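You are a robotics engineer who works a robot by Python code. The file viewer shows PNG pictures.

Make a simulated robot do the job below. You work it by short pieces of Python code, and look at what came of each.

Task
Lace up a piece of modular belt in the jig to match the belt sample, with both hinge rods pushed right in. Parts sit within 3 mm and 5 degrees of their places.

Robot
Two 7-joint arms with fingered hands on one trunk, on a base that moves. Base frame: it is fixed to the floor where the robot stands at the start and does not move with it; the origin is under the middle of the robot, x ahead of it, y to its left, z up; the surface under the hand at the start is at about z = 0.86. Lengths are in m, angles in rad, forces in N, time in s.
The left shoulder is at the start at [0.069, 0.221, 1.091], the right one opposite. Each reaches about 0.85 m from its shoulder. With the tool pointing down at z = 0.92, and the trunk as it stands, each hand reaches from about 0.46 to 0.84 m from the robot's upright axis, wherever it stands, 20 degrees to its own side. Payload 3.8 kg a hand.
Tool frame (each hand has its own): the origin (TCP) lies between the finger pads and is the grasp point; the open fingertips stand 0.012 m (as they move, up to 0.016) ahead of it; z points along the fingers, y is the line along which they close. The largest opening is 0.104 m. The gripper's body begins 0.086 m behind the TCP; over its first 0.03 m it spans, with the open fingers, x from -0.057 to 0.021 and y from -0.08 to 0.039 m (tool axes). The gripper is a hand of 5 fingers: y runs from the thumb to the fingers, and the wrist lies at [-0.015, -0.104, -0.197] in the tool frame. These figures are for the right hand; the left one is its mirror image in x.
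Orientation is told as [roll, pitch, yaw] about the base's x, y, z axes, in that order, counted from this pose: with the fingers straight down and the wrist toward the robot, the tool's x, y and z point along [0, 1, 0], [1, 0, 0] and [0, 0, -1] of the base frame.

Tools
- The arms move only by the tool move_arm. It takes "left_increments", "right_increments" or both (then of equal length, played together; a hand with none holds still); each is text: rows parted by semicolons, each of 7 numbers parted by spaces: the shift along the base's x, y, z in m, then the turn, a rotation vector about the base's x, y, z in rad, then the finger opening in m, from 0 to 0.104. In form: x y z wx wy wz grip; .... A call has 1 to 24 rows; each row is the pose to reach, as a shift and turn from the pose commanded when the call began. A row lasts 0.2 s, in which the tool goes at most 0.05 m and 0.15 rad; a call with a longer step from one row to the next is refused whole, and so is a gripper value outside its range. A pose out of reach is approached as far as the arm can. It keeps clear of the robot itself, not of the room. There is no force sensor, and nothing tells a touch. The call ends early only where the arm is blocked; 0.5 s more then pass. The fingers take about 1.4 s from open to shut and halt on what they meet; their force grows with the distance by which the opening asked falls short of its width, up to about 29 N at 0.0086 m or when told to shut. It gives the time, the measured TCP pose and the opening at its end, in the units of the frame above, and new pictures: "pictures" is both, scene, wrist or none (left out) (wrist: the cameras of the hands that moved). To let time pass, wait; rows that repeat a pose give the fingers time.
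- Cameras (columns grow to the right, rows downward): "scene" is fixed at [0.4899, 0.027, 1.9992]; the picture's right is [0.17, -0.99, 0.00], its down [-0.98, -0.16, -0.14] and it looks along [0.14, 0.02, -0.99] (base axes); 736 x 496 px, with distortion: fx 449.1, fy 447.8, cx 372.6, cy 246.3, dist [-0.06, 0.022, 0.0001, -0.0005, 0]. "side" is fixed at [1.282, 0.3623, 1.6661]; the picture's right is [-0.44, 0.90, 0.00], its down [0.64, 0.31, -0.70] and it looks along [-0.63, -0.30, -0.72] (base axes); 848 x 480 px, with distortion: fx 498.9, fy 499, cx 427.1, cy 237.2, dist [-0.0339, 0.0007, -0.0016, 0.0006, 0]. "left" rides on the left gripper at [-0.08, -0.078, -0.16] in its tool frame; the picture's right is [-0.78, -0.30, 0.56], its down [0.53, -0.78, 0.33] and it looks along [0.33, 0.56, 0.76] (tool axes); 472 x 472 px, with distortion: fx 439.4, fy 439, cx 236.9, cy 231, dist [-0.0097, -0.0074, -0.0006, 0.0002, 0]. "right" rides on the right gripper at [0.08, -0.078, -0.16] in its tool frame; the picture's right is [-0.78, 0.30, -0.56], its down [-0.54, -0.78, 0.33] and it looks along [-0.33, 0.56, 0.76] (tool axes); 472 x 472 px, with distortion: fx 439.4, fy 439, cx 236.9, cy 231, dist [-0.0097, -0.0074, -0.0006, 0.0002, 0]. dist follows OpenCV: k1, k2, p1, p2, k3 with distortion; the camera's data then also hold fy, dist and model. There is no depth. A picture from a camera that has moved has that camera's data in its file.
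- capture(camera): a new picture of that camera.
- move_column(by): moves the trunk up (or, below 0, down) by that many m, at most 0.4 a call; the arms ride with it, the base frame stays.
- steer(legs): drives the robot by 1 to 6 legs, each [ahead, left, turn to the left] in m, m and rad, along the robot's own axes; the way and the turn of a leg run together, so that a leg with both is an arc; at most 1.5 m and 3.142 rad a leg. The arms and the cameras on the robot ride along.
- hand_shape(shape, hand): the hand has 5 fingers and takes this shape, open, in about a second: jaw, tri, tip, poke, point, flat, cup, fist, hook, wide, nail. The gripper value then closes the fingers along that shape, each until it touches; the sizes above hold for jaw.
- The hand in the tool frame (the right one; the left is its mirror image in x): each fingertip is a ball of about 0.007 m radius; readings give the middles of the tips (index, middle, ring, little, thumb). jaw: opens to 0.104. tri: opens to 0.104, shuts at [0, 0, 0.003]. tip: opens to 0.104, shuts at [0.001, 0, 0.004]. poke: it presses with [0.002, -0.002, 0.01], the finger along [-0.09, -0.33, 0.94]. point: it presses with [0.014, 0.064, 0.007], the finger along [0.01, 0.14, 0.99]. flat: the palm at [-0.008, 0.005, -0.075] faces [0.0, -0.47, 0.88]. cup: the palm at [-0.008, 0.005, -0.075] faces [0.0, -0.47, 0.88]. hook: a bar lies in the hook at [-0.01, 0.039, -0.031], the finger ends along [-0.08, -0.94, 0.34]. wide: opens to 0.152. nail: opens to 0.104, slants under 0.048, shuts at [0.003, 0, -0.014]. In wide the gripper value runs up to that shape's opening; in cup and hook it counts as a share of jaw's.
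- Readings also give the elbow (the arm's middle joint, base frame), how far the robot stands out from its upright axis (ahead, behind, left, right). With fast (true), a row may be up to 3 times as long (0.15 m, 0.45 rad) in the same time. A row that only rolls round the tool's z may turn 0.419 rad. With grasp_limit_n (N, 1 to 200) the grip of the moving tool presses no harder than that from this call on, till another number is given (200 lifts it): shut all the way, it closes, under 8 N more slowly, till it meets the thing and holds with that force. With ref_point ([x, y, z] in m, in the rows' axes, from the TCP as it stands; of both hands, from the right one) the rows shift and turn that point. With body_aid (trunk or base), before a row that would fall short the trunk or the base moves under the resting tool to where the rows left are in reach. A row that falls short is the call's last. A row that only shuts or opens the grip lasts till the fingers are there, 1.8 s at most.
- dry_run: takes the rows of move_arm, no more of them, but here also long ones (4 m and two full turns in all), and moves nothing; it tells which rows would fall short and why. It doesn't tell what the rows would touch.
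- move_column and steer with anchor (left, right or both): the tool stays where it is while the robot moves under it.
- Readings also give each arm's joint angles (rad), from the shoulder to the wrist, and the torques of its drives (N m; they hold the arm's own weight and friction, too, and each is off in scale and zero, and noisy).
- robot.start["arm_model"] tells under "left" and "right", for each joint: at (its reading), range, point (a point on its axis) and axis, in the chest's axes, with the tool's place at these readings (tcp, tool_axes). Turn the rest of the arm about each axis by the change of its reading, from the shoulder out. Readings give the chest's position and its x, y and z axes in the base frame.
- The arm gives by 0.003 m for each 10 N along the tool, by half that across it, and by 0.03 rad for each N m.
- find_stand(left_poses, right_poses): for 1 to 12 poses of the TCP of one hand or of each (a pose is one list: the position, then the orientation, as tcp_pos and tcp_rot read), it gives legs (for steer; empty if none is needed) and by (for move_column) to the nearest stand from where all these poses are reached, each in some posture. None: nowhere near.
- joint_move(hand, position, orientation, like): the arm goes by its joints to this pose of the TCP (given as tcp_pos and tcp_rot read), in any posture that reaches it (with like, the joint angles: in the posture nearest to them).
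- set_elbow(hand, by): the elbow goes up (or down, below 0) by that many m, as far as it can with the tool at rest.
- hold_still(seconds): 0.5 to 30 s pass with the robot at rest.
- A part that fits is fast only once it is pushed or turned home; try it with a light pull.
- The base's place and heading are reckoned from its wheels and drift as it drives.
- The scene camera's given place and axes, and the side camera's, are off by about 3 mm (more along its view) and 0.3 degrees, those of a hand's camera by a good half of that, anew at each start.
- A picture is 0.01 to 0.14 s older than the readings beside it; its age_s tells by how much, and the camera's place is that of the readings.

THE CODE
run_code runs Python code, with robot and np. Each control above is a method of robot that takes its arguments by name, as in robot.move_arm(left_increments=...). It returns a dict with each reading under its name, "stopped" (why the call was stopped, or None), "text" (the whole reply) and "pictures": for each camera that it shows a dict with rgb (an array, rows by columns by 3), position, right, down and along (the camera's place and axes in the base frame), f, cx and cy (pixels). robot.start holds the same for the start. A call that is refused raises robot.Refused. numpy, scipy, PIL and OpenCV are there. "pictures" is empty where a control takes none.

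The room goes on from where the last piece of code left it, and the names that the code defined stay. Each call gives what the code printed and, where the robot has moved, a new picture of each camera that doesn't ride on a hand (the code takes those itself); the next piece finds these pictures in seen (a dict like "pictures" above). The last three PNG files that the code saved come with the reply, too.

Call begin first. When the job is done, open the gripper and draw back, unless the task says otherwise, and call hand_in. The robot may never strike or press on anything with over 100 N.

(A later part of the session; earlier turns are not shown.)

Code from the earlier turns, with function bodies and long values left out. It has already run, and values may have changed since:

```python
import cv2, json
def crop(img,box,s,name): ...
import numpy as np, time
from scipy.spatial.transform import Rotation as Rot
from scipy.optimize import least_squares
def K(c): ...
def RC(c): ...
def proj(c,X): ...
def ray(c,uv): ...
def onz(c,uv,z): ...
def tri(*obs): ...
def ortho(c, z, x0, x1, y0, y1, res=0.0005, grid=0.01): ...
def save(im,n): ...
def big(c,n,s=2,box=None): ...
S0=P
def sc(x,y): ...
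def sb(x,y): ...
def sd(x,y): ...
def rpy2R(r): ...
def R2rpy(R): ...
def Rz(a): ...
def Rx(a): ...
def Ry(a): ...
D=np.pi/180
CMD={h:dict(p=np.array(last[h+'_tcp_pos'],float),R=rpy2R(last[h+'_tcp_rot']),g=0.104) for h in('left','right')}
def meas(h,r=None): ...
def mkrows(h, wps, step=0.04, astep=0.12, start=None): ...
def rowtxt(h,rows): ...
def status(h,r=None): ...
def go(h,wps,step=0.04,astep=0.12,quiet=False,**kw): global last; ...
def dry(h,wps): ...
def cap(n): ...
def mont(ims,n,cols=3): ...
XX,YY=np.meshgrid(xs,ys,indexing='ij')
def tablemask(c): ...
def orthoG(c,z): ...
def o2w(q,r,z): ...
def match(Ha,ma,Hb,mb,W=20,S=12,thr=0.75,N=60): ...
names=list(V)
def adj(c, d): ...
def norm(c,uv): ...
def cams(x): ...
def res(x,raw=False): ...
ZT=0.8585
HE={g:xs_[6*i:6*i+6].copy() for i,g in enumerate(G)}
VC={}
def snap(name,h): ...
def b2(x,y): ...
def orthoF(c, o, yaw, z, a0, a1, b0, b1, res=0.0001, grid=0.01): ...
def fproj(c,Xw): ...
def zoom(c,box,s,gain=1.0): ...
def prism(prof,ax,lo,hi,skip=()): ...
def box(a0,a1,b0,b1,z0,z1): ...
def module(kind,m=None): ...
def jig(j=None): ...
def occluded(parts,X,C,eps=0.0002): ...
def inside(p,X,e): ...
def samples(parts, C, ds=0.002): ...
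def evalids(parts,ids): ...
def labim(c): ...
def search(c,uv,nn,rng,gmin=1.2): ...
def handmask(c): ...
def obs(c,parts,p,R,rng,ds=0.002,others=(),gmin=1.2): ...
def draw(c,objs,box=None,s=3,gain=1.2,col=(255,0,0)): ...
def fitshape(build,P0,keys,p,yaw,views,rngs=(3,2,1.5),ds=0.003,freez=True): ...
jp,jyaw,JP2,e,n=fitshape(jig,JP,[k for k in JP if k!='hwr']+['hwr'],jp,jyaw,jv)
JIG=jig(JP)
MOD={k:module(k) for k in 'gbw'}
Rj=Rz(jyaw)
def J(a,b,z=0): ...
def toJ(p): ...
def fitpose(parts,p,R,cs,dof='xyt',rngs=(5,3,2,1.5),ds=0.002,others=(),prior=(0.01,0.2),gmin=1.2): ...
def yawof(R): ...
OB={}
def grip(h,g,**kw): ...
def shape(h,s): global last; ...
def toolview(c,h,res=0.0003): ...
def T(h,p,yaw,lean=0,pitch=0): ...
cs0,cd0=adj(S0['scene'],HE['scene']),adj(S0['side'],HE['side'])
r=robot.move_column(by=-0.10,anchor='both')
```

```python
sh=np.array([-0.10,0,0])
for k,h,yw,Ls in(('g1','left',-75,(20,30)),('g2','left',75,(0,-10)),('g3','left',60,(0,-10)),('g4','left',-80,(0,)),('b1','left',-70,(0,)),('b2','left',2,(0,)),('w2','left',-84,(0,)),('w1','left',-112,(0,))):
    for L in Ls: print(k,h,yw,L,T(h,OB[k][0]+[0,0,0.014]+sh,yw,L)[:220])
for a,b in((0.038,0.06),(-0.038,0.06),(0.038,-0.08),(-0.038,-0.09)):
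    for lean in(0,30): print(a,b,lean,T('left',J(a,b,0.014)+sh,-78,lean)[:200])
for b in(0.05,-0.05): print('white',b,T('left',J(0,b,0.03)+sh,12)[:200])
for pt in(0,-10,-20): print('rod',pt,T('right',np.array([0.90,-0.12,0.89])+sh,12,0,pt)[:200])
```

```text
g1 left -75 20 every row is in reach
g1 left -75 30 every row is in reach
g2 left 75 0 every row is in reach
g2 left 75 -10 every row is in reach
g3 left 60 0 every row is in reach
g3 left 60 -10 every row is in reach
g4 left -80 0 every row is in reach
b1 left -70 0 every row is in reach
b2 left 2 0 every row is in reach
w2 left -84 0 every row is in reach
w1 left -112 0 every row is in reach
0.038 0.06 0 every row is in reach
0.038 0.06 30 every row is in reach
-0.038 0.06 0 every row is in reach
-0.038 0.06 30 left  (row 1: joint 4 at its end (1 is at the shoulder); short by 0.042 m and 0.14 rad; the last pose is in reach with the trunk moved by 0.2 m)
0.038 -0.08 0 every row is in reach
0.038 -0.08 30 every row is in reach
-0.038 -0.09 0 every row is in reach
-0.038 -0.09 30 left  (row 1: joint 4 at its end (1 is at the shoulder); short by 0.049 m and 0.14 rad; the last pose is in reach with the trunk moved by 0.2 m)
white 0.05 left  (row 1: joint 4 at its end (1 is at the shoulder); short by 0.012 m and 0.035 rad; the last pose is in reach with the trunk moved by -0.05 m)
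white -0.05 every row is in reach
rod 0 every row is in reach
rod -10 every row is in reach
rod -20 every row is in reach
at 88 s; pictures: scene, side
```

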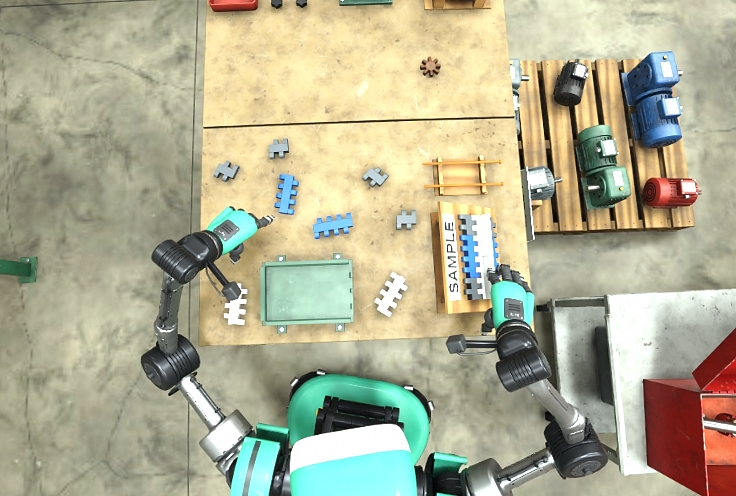

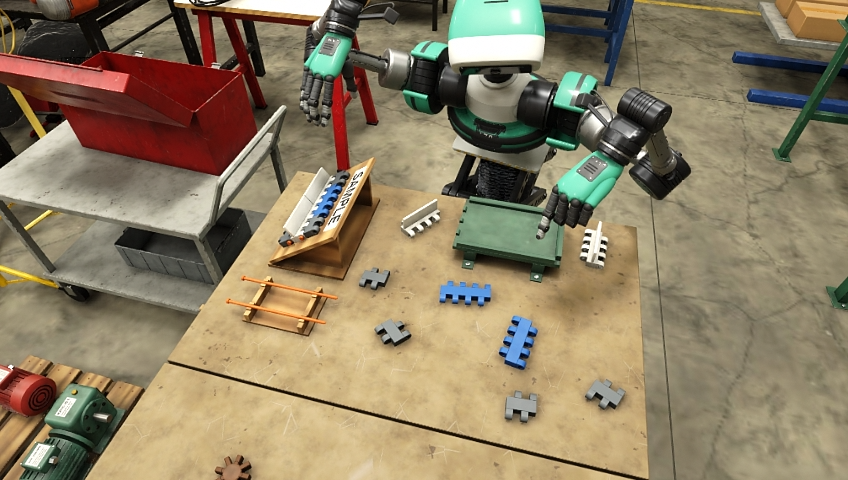

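```python
num=np.zeros(XX.shape,np.float32); den=np.zeros(XX.shape,np.float32)
for k in names:
    H,m=orthoG(VC[k],ZT); c=VC[k]
    dist=np.sqrt((XX-c['position'][0])**2+(YY-c['position'][1])**2+(ZT-c['position'][2])**2)
    w=(cv2.erode(m,np.ones((9,9),np.uint8))*((c['position'][2]-ZT)/dist)/dist**3).astype(np.float32); num+=H*w; den+=w
MAP=(num/(den+1e-6)).astype(np.float32); MAPM=(den>0).astype(np.uint8)
save(np.clip(128+MAP*1500,0,255).astype(np.uint8),'a.png')
def locmap(c,S=12):
    H,m=orthoG(c,ZT); o=np.array(match(MAP,MAPM,H,m,S=S,N=120,thr=0.7))
    if len(o)<5: return None
    return o2w(o[:,0],o[:,1],ZT),fproj(c,o2w(o[:,2],o[:,3],ZT))
r=robot.steer(legs=[[0.10,0,0]]); last=r; print(r['text'])
```

```text
time: 89.6
left_tcp_pos: [0.6997, 0.3003, 1.05]
left_tcp_rot: [0.0, 0.004, -0.521]
left_opening: 0.1015
left_shape: tip
left_fingertips: [[0.0001, 0.0581, 0.0019], [0.0088, -0.0037, -0.047], [0.0255, -0.007, -0.0556], [0.0368, -0.0086, -0.0619], [-0.0004, -0.0591, 0.0025]]
left_joint angles: [1.962, 0.901, -0.733, 1.422, 1.461, -1.777, -0.038]
left_joint torques: [14.04, -1.35, 5.0, 1.0, -0.04, 0.68, 0.21]
left_elbow: [0.4085, 0.4394, 1.0039]
right_tcp_pos: [0.6474, -0.2006, 1.118]
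right_tcp_rot: [-0.001, -0.001, -0.008]
right_opening: 0.1036
right_shape: jaw
right_fingertips: [[0.0062, 0.058, 0.0028], [-0.0111, 0.0589, 0.0045], [-0.0273, 0.0594, 0.0004], [-0.0428, 0.0572, -0.019], [-0.0001, -0.0596, 0.0008]]
right_joint angles: [2.464, 0.812, -1.215, 1.602, -1.649, 1.843, -2.37]
right_joint torques: [12.89, -1.99, 5.12, -2.23, -0.77, -0.41, -0.18]
right_elbow: [0.3974, -0.4121, 1.0977]
trunk travel left (down, up): [-0.082, 0.375]
robot x, y, heading: [0.0999, 0.0002, 0.0]
stands out: [0.662, 0.358, 0.512, 0.489]
chest position: [0.1731, 0.0008, 0.9922]
chest axes: [[0.9338, -0.0013, -0.3578], [0.0014, 1.0, 0.0], [0.3578, -0.0005, 0.9338]]
at 90 s; pictures: scene, side, a.png
```

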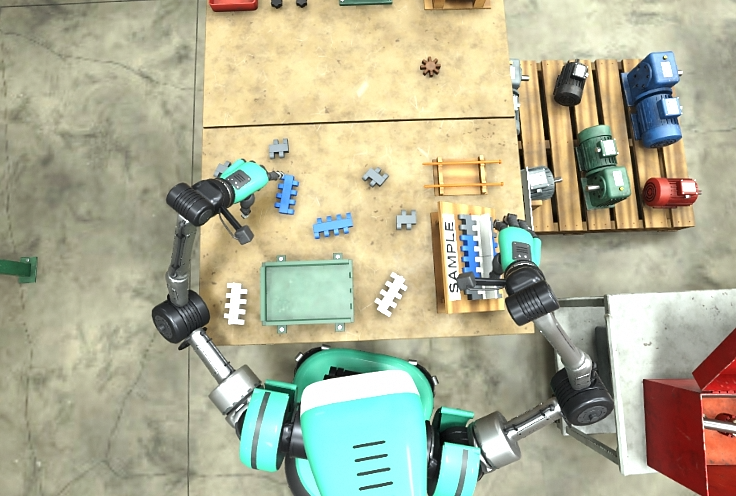

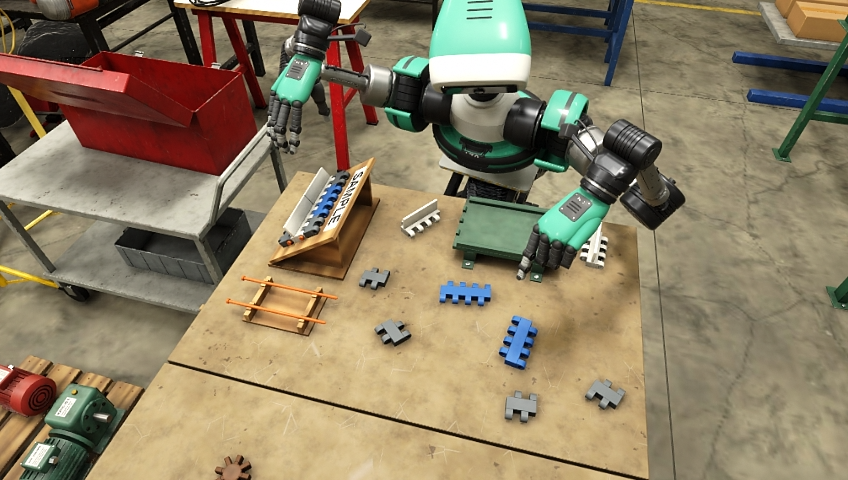

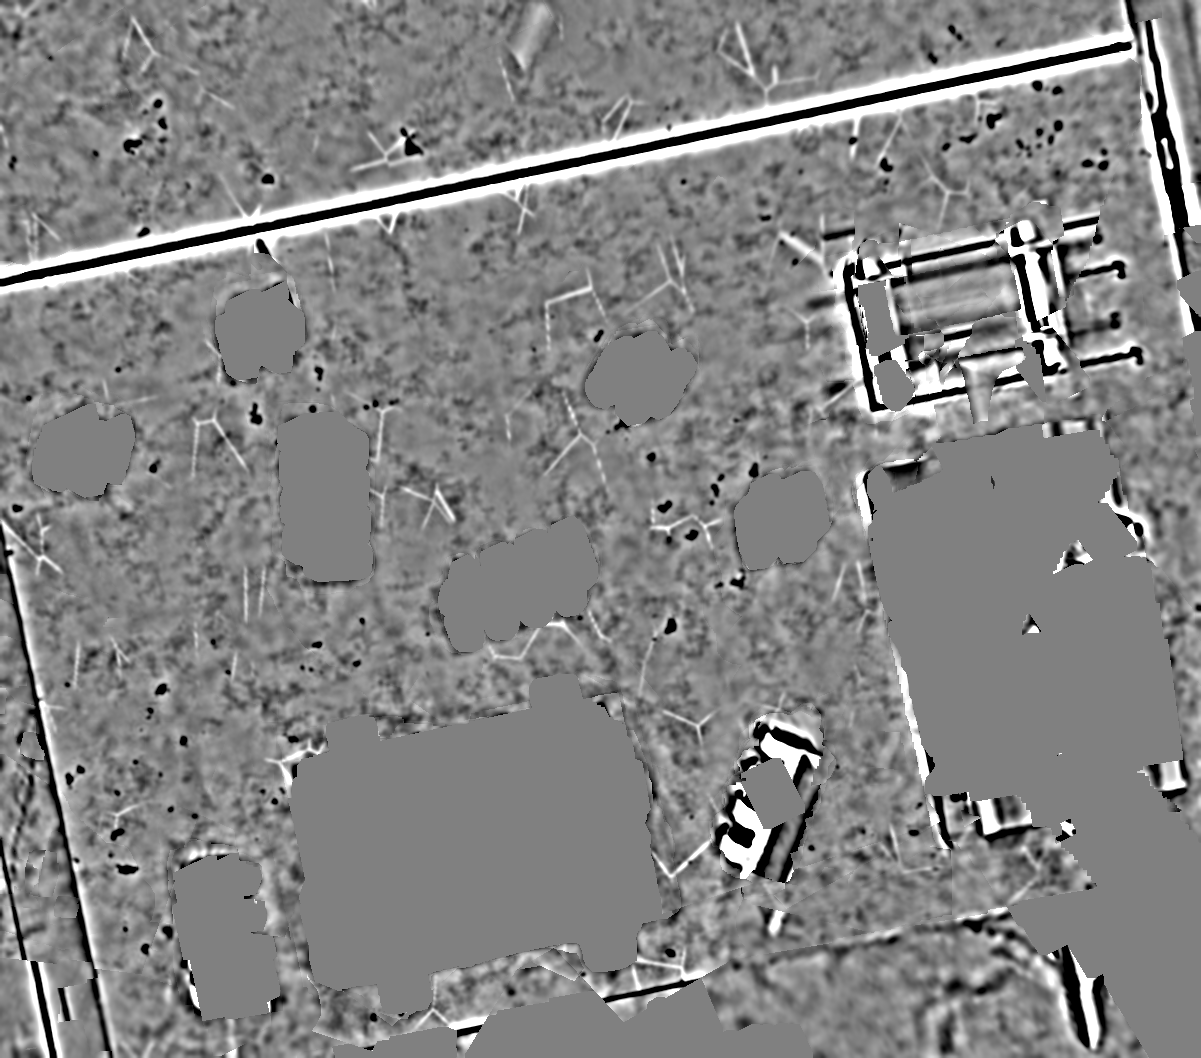

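```python
# clean the map of non-table parts
def polymask(pts):
    m=np.zeros(XX.shape,np.uint8); cv2.fillPoly(m,[np.array(pts,np.int32)],1); return m
MAPM&=polymask([(0,0),(1115,0),(1135,190),(790,215),(815,450),(850,450),(930,900),(100,1057),(85,950),(10,520),(0,500)])
MAPM&=1-polymask([(700,700),(840,700),(840,900),(700,900)])
MAPM&=1-polymask([(0,960),(1200,860),(1200,1057),(0,1057)])
for h in CMD:
    CMD[h]['p']=CMD[h]['p']+np.array([0.0995,0.0,0])
def wadj(c,x):
    # world-frame correction about the TCP
    Rw=Rot.from_rotvec(x[3:]).as_matrix(); o=dict(c); t=c['tp']
    o['position']=t+x[:3]+Rw@(c['position']-t); o['right'],o['down'],o['along']=RC(c)@Rw.T; o['tp']=t+x[:3]; o['tR']=Rw@c['tR']; return o
DRIFT=np.zeros(6)
def locate(c,usemap=True,models=(),others=(),sp=0.001,sr=0.002,verbose=True):
    x=np.zeros(6); mp=locmap(c) if usemap else None
    for rng in ((3,2,1.5) if models else (2,)):
        c2=wadj(c,x); O=[]
        for parts,p,R in models:
            ids,uv,nn,w=obs(c2,parts,p,R,rng,0.003,others)
            if len(ids): O.append((evalids(parts,ids)[0]@R.T+p,uv,nn,w))
        def f(x):
            c2=wadj(c,x); out=[x[:3]/sp*0.5,x[3:]/sr*0.5]
            if mp is not None: out.append((fproj(c2,mp[0])-mp[1]).ravel())
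            for X,uv,nn,w in O: out.append(((fproj(c2,X)-uv)*nn).sum(1)*w*0.5)
            return np.concatenate(out)
        s=least_squares(f,x,loss=lambda z:np.vstack([np.r_[z[:6],np.log1p(z[6:])],np.r_[np.ones(6),1/(1+z[6:])],np.r_[np.zeros(6),-1/(1+z[6:])**2]]),f_scale=0.4,x_scale=0.001); x=s.x
    if verbose: print('loc mm',np.round(x[:3]*1000,2),'°',np.round(x[3:]/D,2),'nmap',0 if mp is None else len(mp[0]),'nedge',sum(len(o[0]) for o in O),'med',round(float(np.median(np.abs(s.fun))),2))
    o=wadj(c,x); o['corr']=x; return o
c=locate(snap('t','left'),sp=0.004,sr=0.006)
for p,r in(([0.68,0.22,0.98],[0,0,-70]),([0.70,0.10,0.98],[0,0,-75]),([0.74,0.30,0.97],[0,0,0])):
    go('left',[(p,rpy2R(np.array(r)*D),None)]); c=locate(snap('t','left'),models=[(JIG,jp,Rj)],sp=0.004,sr=0.006)
```

```text
loc mm [-0.4  -1.09  0.38] ° [-0.13  0.11 -0.04] nmap 120 nedge 0 med 0.07
left p [0.6787 0.2209 0.978 ] rpy° [  0.1  -0.1 -69.8] err mm [-1.3  0.9 -2. ] ° [-0.03 -0.07  0.16] open 0.1015 q [1.754, 0.808, -0.675, 1.473, 1.724, -1.77, -0.517] t 91.3
loc mm [ 1.24 -1.63  0.53] ° [ 0.09  0.03 -0.02] nmap 74 nedge 172 med 0.11
left p [0.6987 0.1002 0.9814] rpy° [ -0.1   0.2 -74.9] err mm [-1.3  0.2  1.4] ° [0.21 0.11 0.06] open 0.102 q [1.852, 0.534, -0.792, 1.375, 1.648, -1.7, -0.449] t 92.6
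loc mm [ 1.33 -1.66  0.73] ° [ 0.06  0.02 -0.09] nmap 44 nedge 0 med 0.07
left p [0.7382 0.2983 0.9712] rpy° [0.1 0.  0.3] err mm [-1.8 -1.7  1.2] ° [0.06 0.   0.34] open 0.102 q [1.836, 0.942, -0.855, 1.602, 1.155, -1.651, 0.494] t 95.3
loc mm [ 1.72 -0.04  0.41] ° [ 0.02 -0.1   0.08] nmap 53 nedge 0 med 0.06
at 95 s; pictures: scene, side
```

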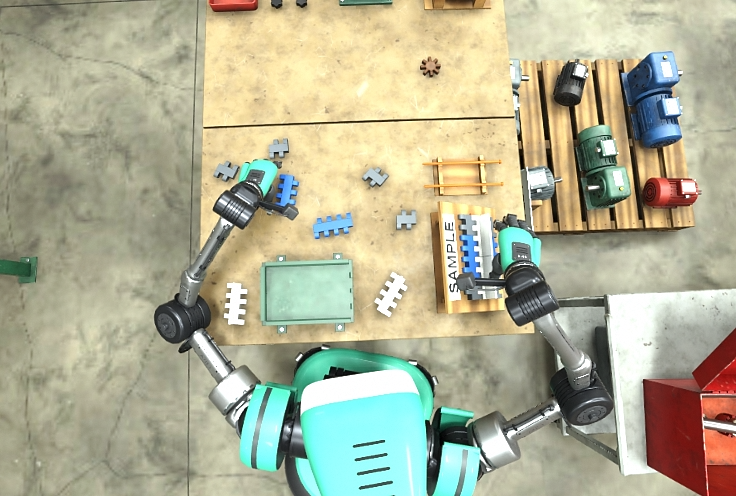

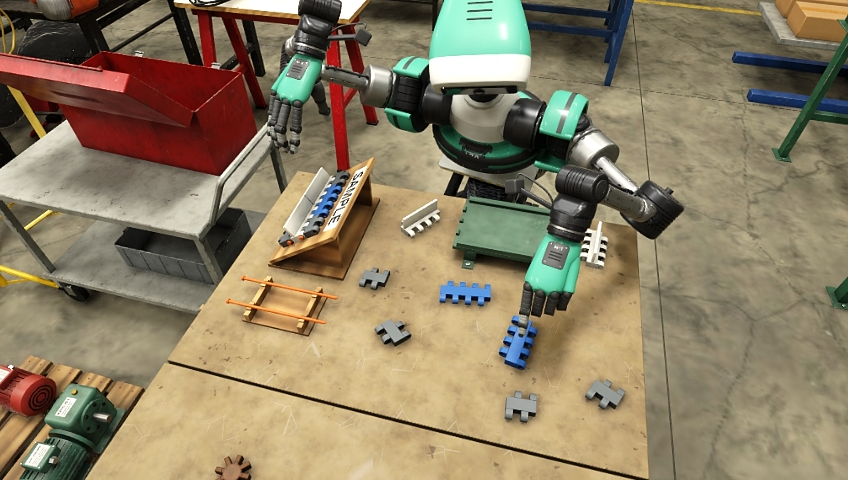

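```python
DRIFT=np.array([0.001,-0.0011,0.0005,0,0,0])
BIAS={h:(np.zeros(3),np.zeros(3)) for h in CMD}   # commanded minus true
def snap(name,h):
    c=cap(h)
    if h in('left','right'):
        c['tp'],c['tR']=meas(h); c['hand']=h; VC[name]=wadj(adj(c,HE[h]),DRIFT)
    else: VC[name]=adj(c,HE[h])
    return VC[name]
def B(h,p,R): return (None if p is None else np.array(p)+BIAS[h][0]),(None if R is None else Rot.from_rotvec(BIAS[h][1]).as_matrix()@R)
def mv(h,wps,**kw):
    return go(h,[B(h,w[0],w[1])+tuple(w[2:]) for w in wps],**kw)
def aim(h):
    return CMD[h]['p']-BIAS[h][0],Rot.from_rotvec(-BIAS[h][1]).as_matrix()@CMD[h]['R']
def look(h,models=None,others=(),name=None,**kw):
    if models is None: models=[(JIG,jp,Rj)]
    c=locate(snap(name or h,h),models=models,others=others,verbose=False,**kw); VC[name or h]=c; return c
def servo(h,p,R,n=3,tol=0.0004,models=None,others=(),gain=1.0,**kw):
    for i in range(n):
        mv(h,[(p,R,None)],quiet=True,**kw); c=look(h,models,others)
        e=c['tp']-p; er=Rot.from_matrix(c['tR']@R.T).as_rotvec()
        print(' servo',h,'err mm',np.round(e*1000,2),'°',np.round(er/D,2),'corr',np.round(c['corr'][:3]*1000,1))
        if np.linalg.norm(e)<tol and np.linalg.norm(er)<0.25*D: break
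        BIAS[h]=(BIAS[h][0]-gain*e,BIAS[h][1]-gain*er)
    return c
shape('left','wide'); grip('left',0.119)
p,R=OB['b2']; yw=yawof(R)-np.pi/2
Rg=rpy2R([0,-0.7*D,yw]); pg=p+R@np.array([-0.001,0,0]); pg[2]=ZT+0.0135
mv('left',[(pg+[0,0,0.07],Rg,None)])
c=servo('left',pg+[0,0,0.02],Rg,step=0.02)
big(c,'a.png'); print(last['left_fingertips'])
```

```text
left p [0.7483 0.2888 0.9443] rpy° [ 0.  -0.5  1.8] err mm [-1.7 -1.4  2.3] ° [-0.01  0.18 -0.2 ] open 0.1198 q [1.778, 0.937, -0.873, 1.634, 1.108, -1.602, 0.553] t 98.5
 servo left err mm [-0.41 -0.89  1.4 ] ° [-0.15  0.17 -0.23] corr [-0.6  1.2  0.4]
 servo left err mm [ 1.04 -1.27  0.86] ° [-0.11  0.11  0.21] corr [-0.1  0.4  0.3]
 servo left err mm [ 1.27  2.32 -1.97] ° [ 0.02 -0.29  0.31] corr [ 0.5  0.6 -0.7]
[[-0.0051, 0.0657, -0.0027], [0.0114, 0.0665, -0.0007], [0.0276, 0.0676, -0.0046], [0.0427, 0.0638, -0.0243], [0.0, -0.0671, -0.003]]
at 101 s; pictures: scene, side, a.png
```

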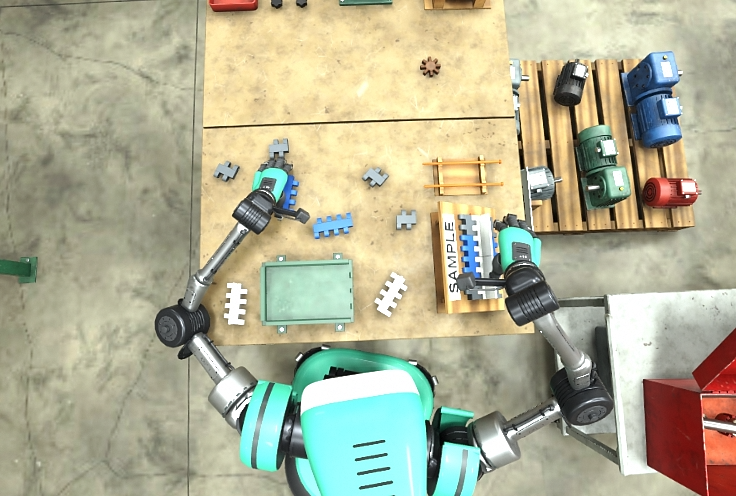

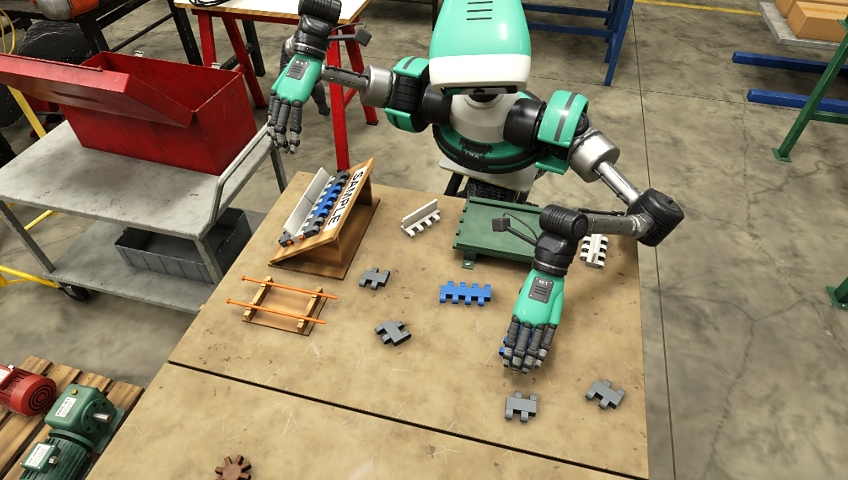

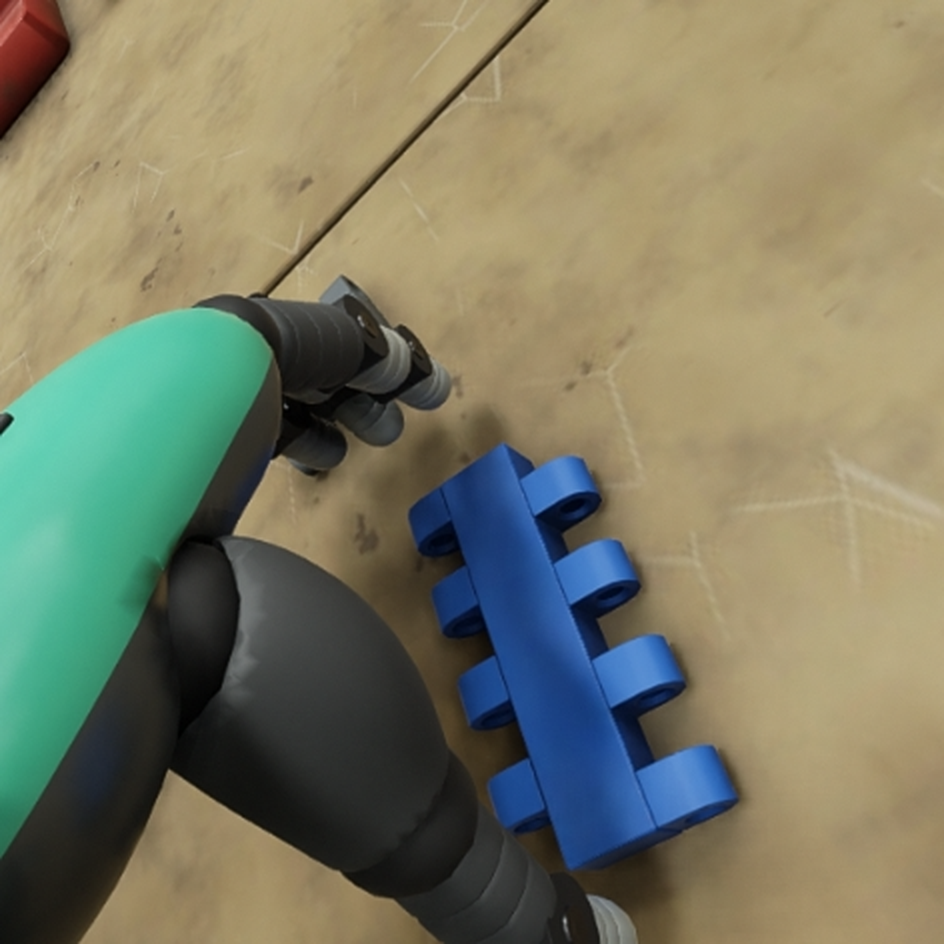

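```python
def hold(t):
    global last
    last=robot.hold_still(seconds=t); return last
def rep(h,tag=''):
    c=look(h,models=[(MOD['b'],)+OB['b2']]); e=c['tp']-CMD[h]['p']; er=Rot.from_matrix(c['tR']@CMD[h]['R'].T).as_rotvec()
    print(tag,'true-cmd',np.round(e*1000,2),np.round(er/D,2),'true',np.round((c['tp']-pg)*1000,2),'corr',np.round(c['corr'][:3]*1000,1),'t',last['time'])
t0=time.time(); rep('left','now'); print(time.time()-t0)
hold(1); rep('left','1s'); hold(3); rep('left','4s')
for d in([0,-1,0],[0,-1,0],[0,-1,0],[0,1,0],[0,1,0],[0,1,0],[0,0,1],[0,0,1],[0,0,1],[0,0,-1],[0,0,-1],[0,0,-1]):
    go('left',[(CMD['left']['p']+np.array(d)*0.001,None,None)],quiet=True); rep('left',str(d))
```

```text
now true-cmd [1.87 0.17 0.38] [-0.25  0.    0.28] true [ 1.24  2.33 18.12] corr [ 0.5  0.6 -0.6] t 100.6
2.484670400619507
1s true-cmd [ 1.92 -0.11  0.24] [-0.25  0.05  0.28] true [ 1.28  2.05 17.98] corr [ 0.5  0.7 -0.6] t 101.6
4s true-cmd [ 1.92 -0.13  0.25] [-0.24  0.06  0.28] true [ 1.29  2.04 17.99] corr [ 0.5  0.6 -0.6] t 104.6
[0, -1, 0] true-cmd [0.34 0.44 1.25] [-0.22 -0.03  0.33] true [-0.3  1.6 19. ] corr [ 0.1  1.2 -0. ] t 105.0
[0, -1, 0] true-cmd [ 0.32 -0.49  0.88] [-0.24 -0.    0.34] true [-0.31 -0.32 18.63] corr [-0.5  1.1 -0.5] t 105.7
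[0, -1, 0] true-cmd [ 1.37  0.79 -0.39] [-0.25  0.05  0.3 ] true [ 0.74 -0.04 17.36] corr [ 0.6  0.8 -0.6] t 106.0
[0, 1, 0] true-cmd [-0.03  0.08  2.58] [-0.25  0.03  0.32] true [-0.66  0.25 20.32] corr [-0.3  0.8  0.7] t 106.6
[0, 1, 0] true-cmd [-0.03 -0.8   2.57] [-0.25  0.03  0.32] true [-0.67  0.37 20.32] corr [-0.3  0.8  0.7] t 106.9
[0, 1, 0] true-cmd [-0.89 -0.12  1.41] [-0.18 -0.05  0.24] true [-1.52  2.04 19.15] corr [ 0.3  0.6 -0. ] t 107.5
[0, 0, 1] true-cmd [-0.87 -0.13  0.51] [-0.18 -0.05  0.24] true [-1.5   2.04 19.25] corr [ 0.3  0.6 -0.1] t 107.8
[0, 0, 1] true-cmd [ 1.03 -0.91  0.95] [-0.31 -0.08  0.31] true [ 0.4   1.26 20.69] corr [0.6 0.4 0.9] t 108.3
[0, 0, 1] true-cmd [2.72 0.36 0.34] [-0.26  0.    0.31] true [ 2.09  2.52 21.08] corr [ 1.8  0.3 -0.7] t 108.8
[0, 0, -1] true-cmd [1.02 0.56 0.98] [-0.27 -0.07  0.4 ] true [ 0.39  2.72 20.72] corr [-0.9  1.  -0.5] t 109.3
[0, 0, -1] true-cmd [ 2.25 -0.34  0.18] [-0.14  0.18  0.56] true [ 1.62  1.83 18.92] corr [0.3 0.  0. ] t 110.0
[0, 0, -1] true-cmd [ 0.88 -0.26 -0.97] [-0.24  0.06  0.44] true [ 0.25  1.9  16.77] corr [ 0.8  0.7 -0.4] t 110.4
at 110 s; pictures: scene, side
```

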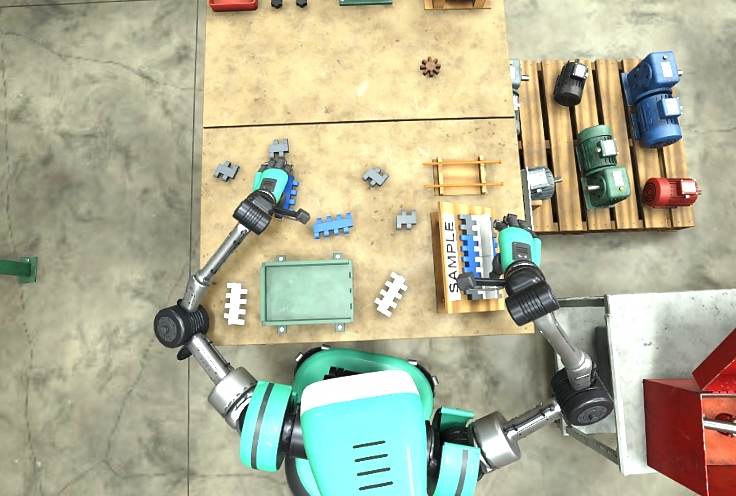

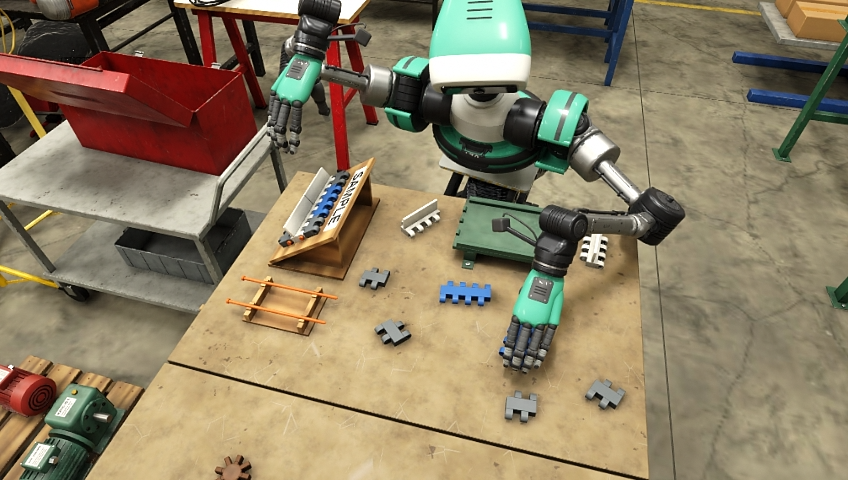

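```python
BIAS['left']=(np.array([-0.0009,0,-0.0007]),np.array([0.24,0,-0.33])*D)
def servo(h,p,R,n=4,tol=(0.001,0.001,0.001),F=None,models=None,others=(),gain=0.45,**kw):
    F=np.eye(3) if F is None else F
    for i in range(n):
        mv(h,[(p,R,None)],quiet=True,**kw); c=look(h,models,others)
        e=c['tp']-p; er=Rot.from_matrix(c['tR']@R.T).as_rotvec()
        print(' servo',h,'err mm',np.round(F.T@e*1000,2),'°',np.round(F.T@er/D,2),'corr',np.round(c['corr'][:3]*1000,1))
        if (np.abs(F.T@e)<np.array(tol)).all(): break
        BIAS[h]=(BIAS[h][0]-gain*e,BIAS[h][1]-gain*er)
    return c
pg[2]=ZT+0.013
c=servo('left',pg,Rg,step=0.006,tol=(0.002,0.0012,0.0008),models=[(MOD['b'],)+OB['b2']])
r=go('left',[(None,None,0.108),(None,None,0.085),(None,None,0.085)],grasp_limit_n=8)
print(r['left_fingertips'])
c=look('left',models=[]); big(c,'a.png')
p,R,e=fitpose(MOD['b'],*OB['b2'],[c],dof='xyt'); print(p,yawof(R)/D,e)
```

```text
servo left err mm [-1.02  1.1  -0.17] ° [ 0.03 -0.3  -0.23] corr [-0.6  1.1  0.4]
left p [0.7493 0.2899 0.873 ] rpy° [-0.1 -0.7  1.8] err mm [ 0.2 -0.3  2.2] ° [-0.3  -0.05  0.19] open 0.0968 q [1.616, 1.016, -0.902, 1.724, 1.068, -1.445, 0.604] t 113.4
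[[-0.0062, 0.0584, 0.0032], [0.0107, 0.0559, 0.0031], [0.0278, 0.0564, 0.0009], [0.0431, 0.0528, -0.0167], [0.0001, -0.0585, 0.0016]]
[0.7506 0.2909 0.8591] 92.37779150679205 (0.24, 317, 0.81)
at 113 s; pictures: scene, side, a.png
```

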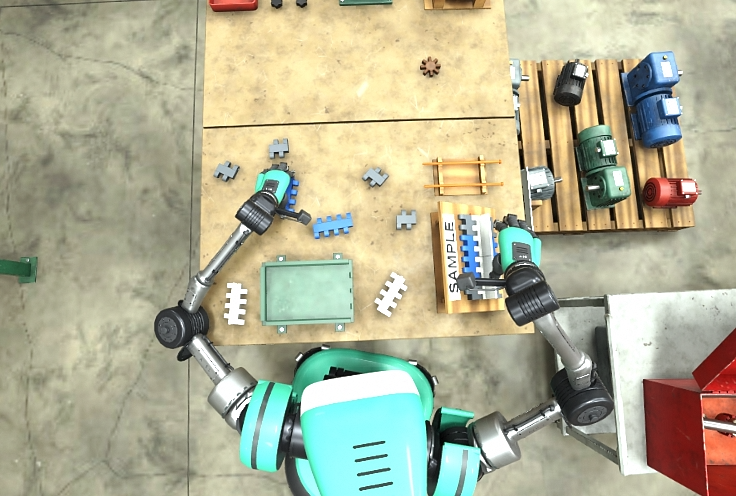

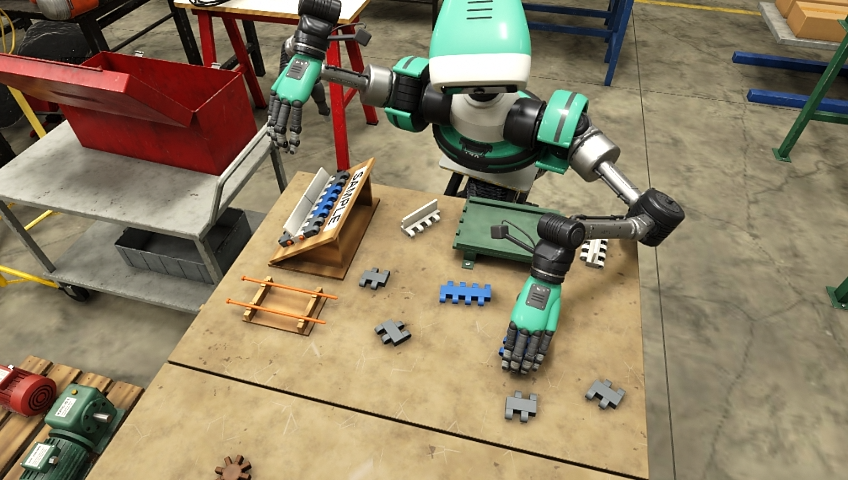

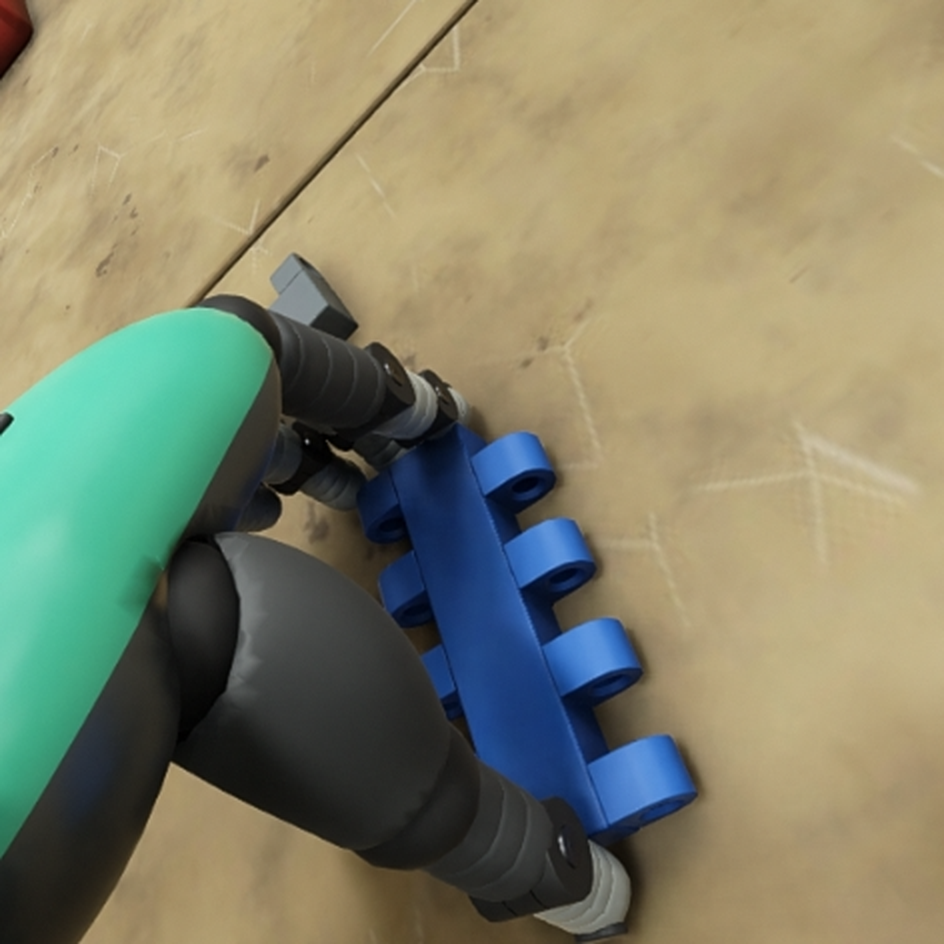

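```python
MASK={('left','jaw'):VC['l1']['mask'],('right','jaw'):VC['r1']['mask']}
def rel(c,p,R): return c['tR'].T@(p-c['tp']),c['tR'].T@R
def world(tp,tR,H): return tp+tR@H[0],tR@H[1]
def rpyd(R): return np.round(Rot.from_matrix(R).as_euler('xyz')/D,2)
def inhand(c,kind,H,mask=None,rngs=(5,3,2,1.5),dof='xyzrpt'):
    c=dict(c); c['mask']=mask; p,R=world(c['tp'],c['tR'],H)
    p,R,e=fitpose(MOD[kind],p,R,[c],dof=dof,rngs=rngs,ds=0.0012,prior=(0.002,0.1))
    H=rel(c,p,R); print('inhand',np.round(H[0]*1000,2),'world rpy',rpyd(R),e); return H
def tcpfor(H,p,R):
    tR=R@H[1].T; return p-tR@H[0],tR
H=rel(c,p,R)
pa,Ra=aim('left')
mv('left',[(pa+[0,0,0.015],None,None,0.005),(pa+[0,0,0.09],None,None)])
c=look('left',models=[]); H=inhand(c,'b',H,MASK['left','jaw'])
tp,tR=tcpfor(H,J(0.026,-0.022,0.035),Rj)
print(R2rpy(tR)/D)
mv('left',[(tp+[0,0,0.02],tR,None)])
c=look('left',others=[(MOD['b'],)+world(*aim('left'),H)]); H=inhand(c,'b',H,MASK['left','jaw'])
save(draw(c,[(JIG,jp,Rj),(MOD['b'],)+world(c['tp'],c['tR'],H)],s=2.5),'a.png')
```

```text
left p [0.748  0.2915 0.9577] rpy° [ 0.1 -0.4  1.8] err mm [-1.1  1.3 -3.1] ° [-0.19  0.3   0.13] open 0.0987 q [1.792, 0.918, -0.846, 1.611, 1.105, -1.635, 0.532] t 115.0
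inhand [ 0.81 -0.39 12.98] world rpy [ 0.7  -1.84 92.45] (0.15, 397, 0.93)
[ -1.8146  -1.1198 -78.8608]
left p [0.5364 0.1704 0.9678] rpy° [ -1.8  -0.7 -79.1] err mm [-1.8  2.7  1.7] ° [0.19 0.04 0.07] open 0.0983 q [1.613, 1.045, -0.59, 2.021, 2.021, -1.656, -0.3] t 117.9
inhand [ 1.7   2.16 14.49] world rpy [ 0.63 -0.25 11.35] (0.19, 391, 0.91)
at 118 s; pictures: scene, side, a.png
```

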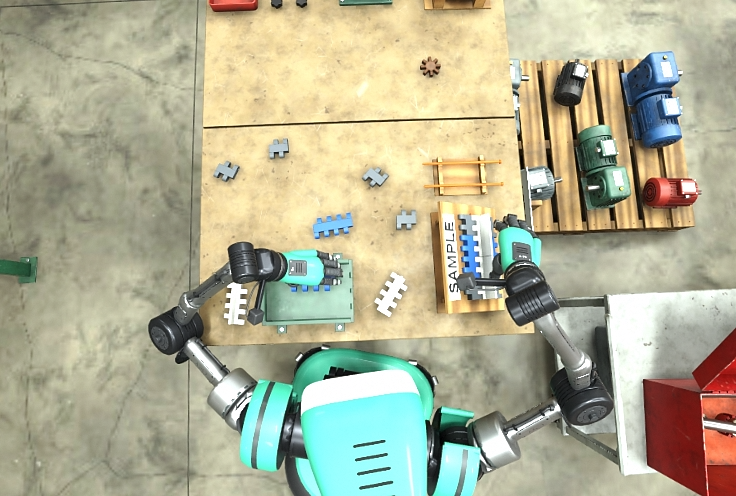

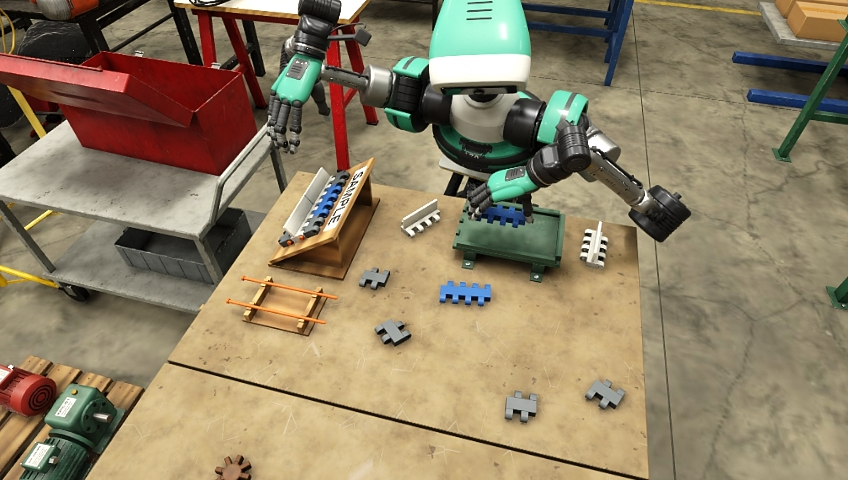

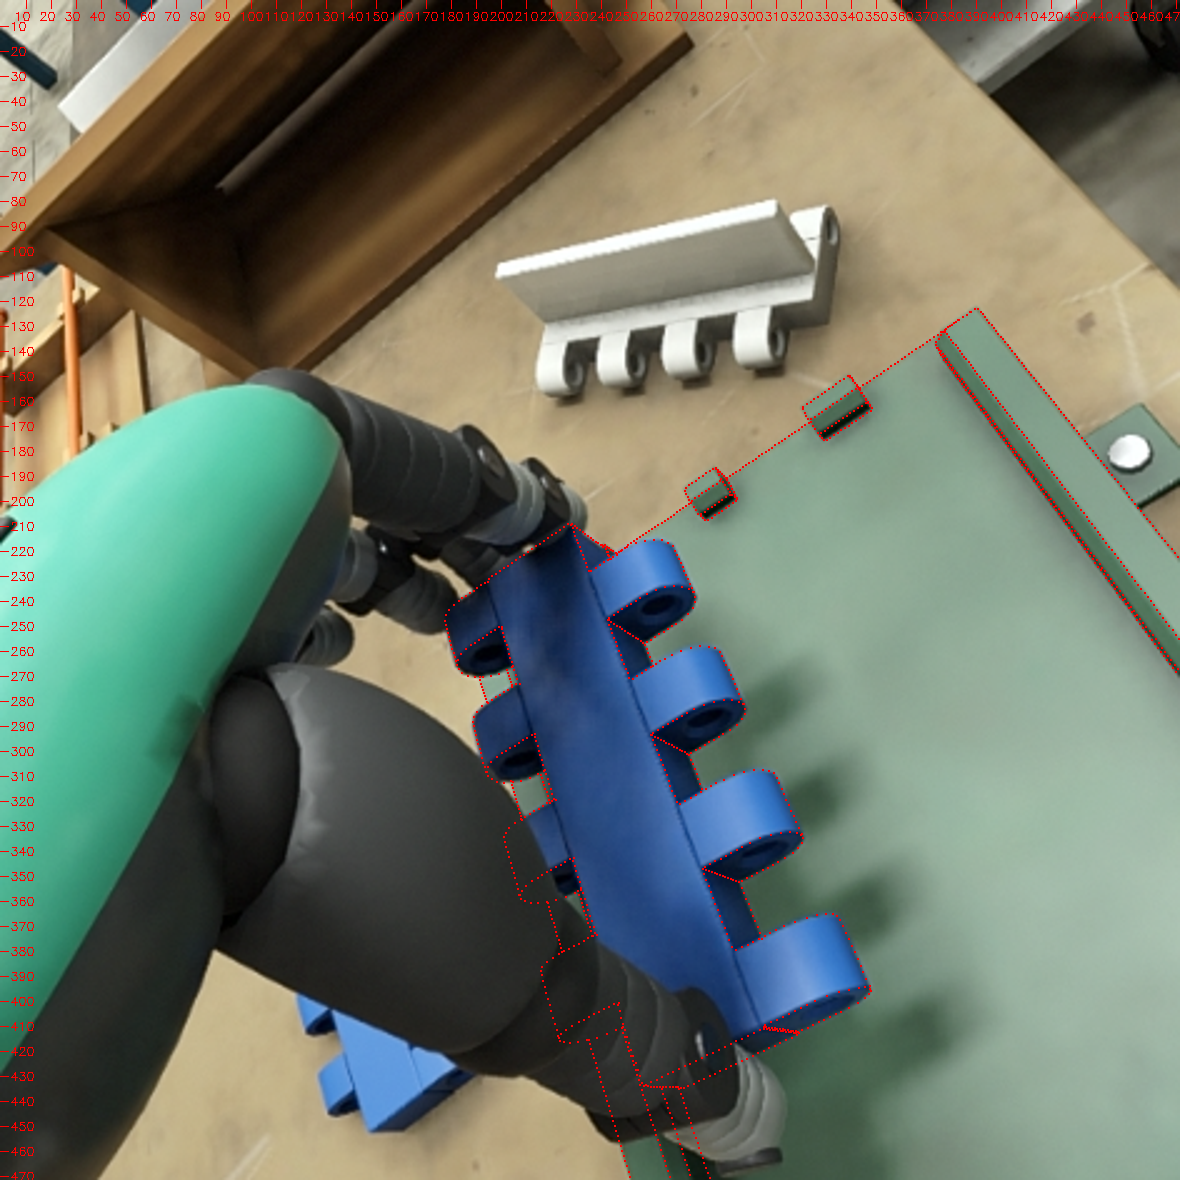

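```python
def modJ(p,R): 
    q=toJ(p)*1000; r=rpyd(Rj.T@R); r[2]=(r[2]+90)%180-90; return 'a %.1f b %.1f z %.1f rpy %s'%(q[0],q[1],q[2],r)
tgt=J(0.025,-0.022,0)
tp,tR=tcpfor(H,tgt,Rj)
mv('left',[(tp+[0,0,0.012],tR,None,0.015)])
c=look('left',others=[(MOD['b'],)+world(*aim('left'),H)]); H=inhand(c,'b',H,MASK['left','jaw']); print(modJ(*world(c['tp'],c['tR'],H)))
tp,tR=tcpfor(H,tgt,Rj)
mv('left',[(tp+[0,0,-0.0005],tR,None,0.004)])
c=look('left',others=[(MOD['b'],)+world(*aim('left'),H)]); H=inhand(c,'b',H,MASK['left','jaw']); print(modJ(*world(c['tp'],c['tR'],H)))
big(c,'a.png')
```

```text
left p [0.5346 0.1722 0.9226] rpy° [ -1.9  -0.7 -79. ] err mm [-1.3  2.3 -2. ] ° [ 0.34 -0.    0.02] open 0.0991 q [1.485, 1.14, -0.599, 2.105, 2.004, -1.548, -0.368] t 118.8
inhand [ 0.42  1.17 13.89] world rpy [ 0.46  0.37 11.86] (0.18, 382, 0.93)
a 22.9 b -19.0 z 10.3 rpy [0.46 0.37 0.05]
left p [0.5367 0.1684 0.9134] rpy° [ -1.3  -0.9 -79.6] err mm [-0.6 -0.7  2. ] ° [ 0.08 -0.23 -0.18] open 0.1 q [1.457, 1.145, -0.604, 2.117, 1.983, -1.522, -0.393] t 119.9
inhand [ 0.75 -0.87 13.17] world rpy [ 0.51 -0.61 11.72] (0.2, 373, 0.87)
a 25.3 b -21.6 z 0.5 rpy [ 0.51 -0.61 -0.08]
at 120 s; pictures: scene, side, a.png
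```

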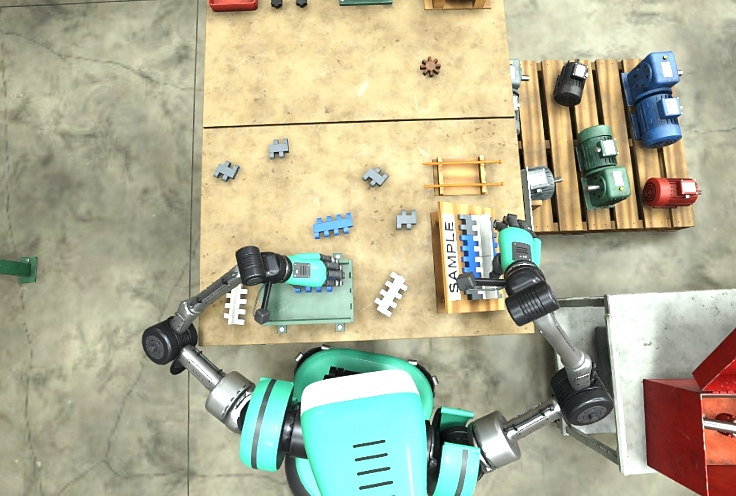

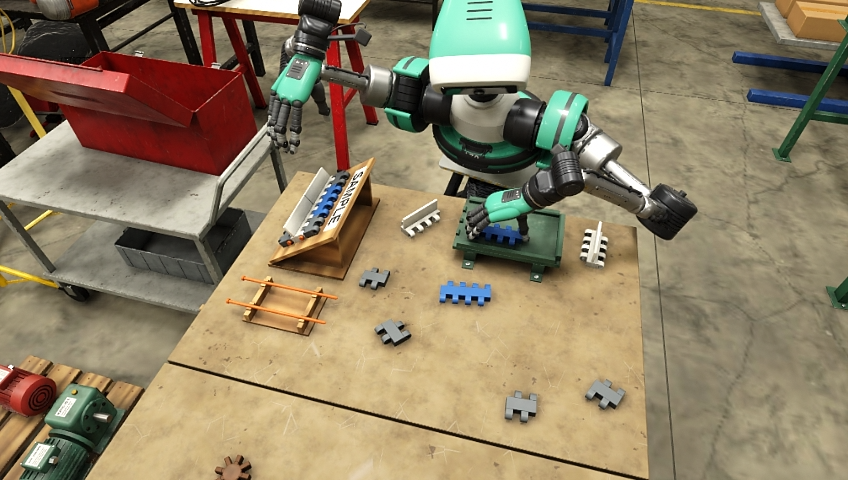

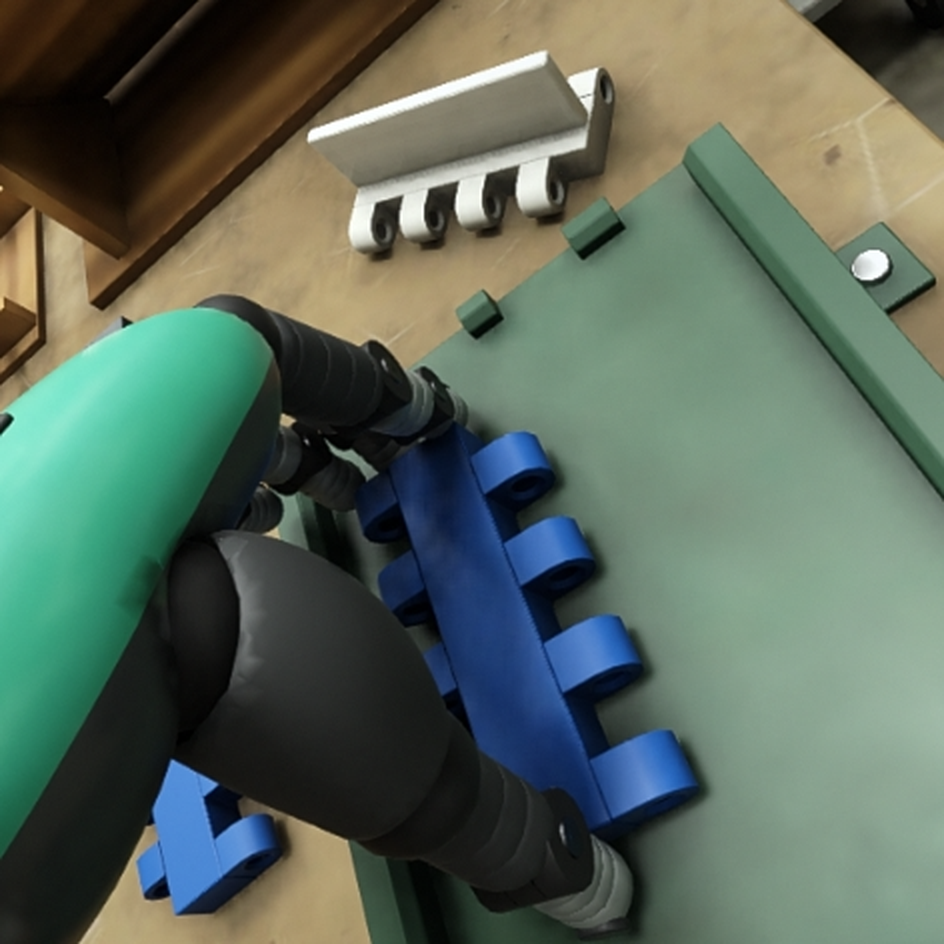

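```python
print(last['left_elbow'])
go('left',[(None,None,0.114)],quiet=True)
pa,Ra=aim('left'); mv('left',[(pa+[0,0,0.02],None,None,0.01),(pa+[0,0,0.07],None,None)])
c=look('left'); 
p,R,e=fitpose(MOD['b'],J(0.0253,-0.0216,0),Rj,[c]); OB['b2']=(p,R); print(modJ(p,R),e)
print(last['left_elbow'])
r=robot.set_elbow(hand='left',by=0.08); last=r; print(r['stopped'],r['left_elbow'],r['left_joint angles']); status('left')
```

```text
[0.343, 0.4818, 0.9356]
left p [0.5355 0.169  0.9826] rpy° [ -1.5  -0.8 -79.4] err mm [-1.8 -0.1  1.2] ° [0.1  0.   0.04] open 0.1157 q [1.658, 1.014, -0.585, 1.995, 2.032, -1.691, -0.281] t 122.5
a 25.4 b -20.1 z 0.0 rpy [ 0.   0.  -0.5] (0.2, 386, 0.8)
[0.3796, 0.4598, 0.954]
None [0.3282, 0.4838, 1.0305] [2.215, 1.215, -1.292, 2.0, 2.241, -1.436, -0.447]
left p [0.534  0.1684 0.982 ] rpy° [ -1.3  -0.8 -79.6] err mm [-3.3 -0.7  0.6] ° [ 0.14 -0.22 -0.18] open 0.1157 q [2.215, 1.215, -1.292, 2.0, 2.241, -1.436, -0.447] t 124.4
at 124 s; pictures: scene, side
```

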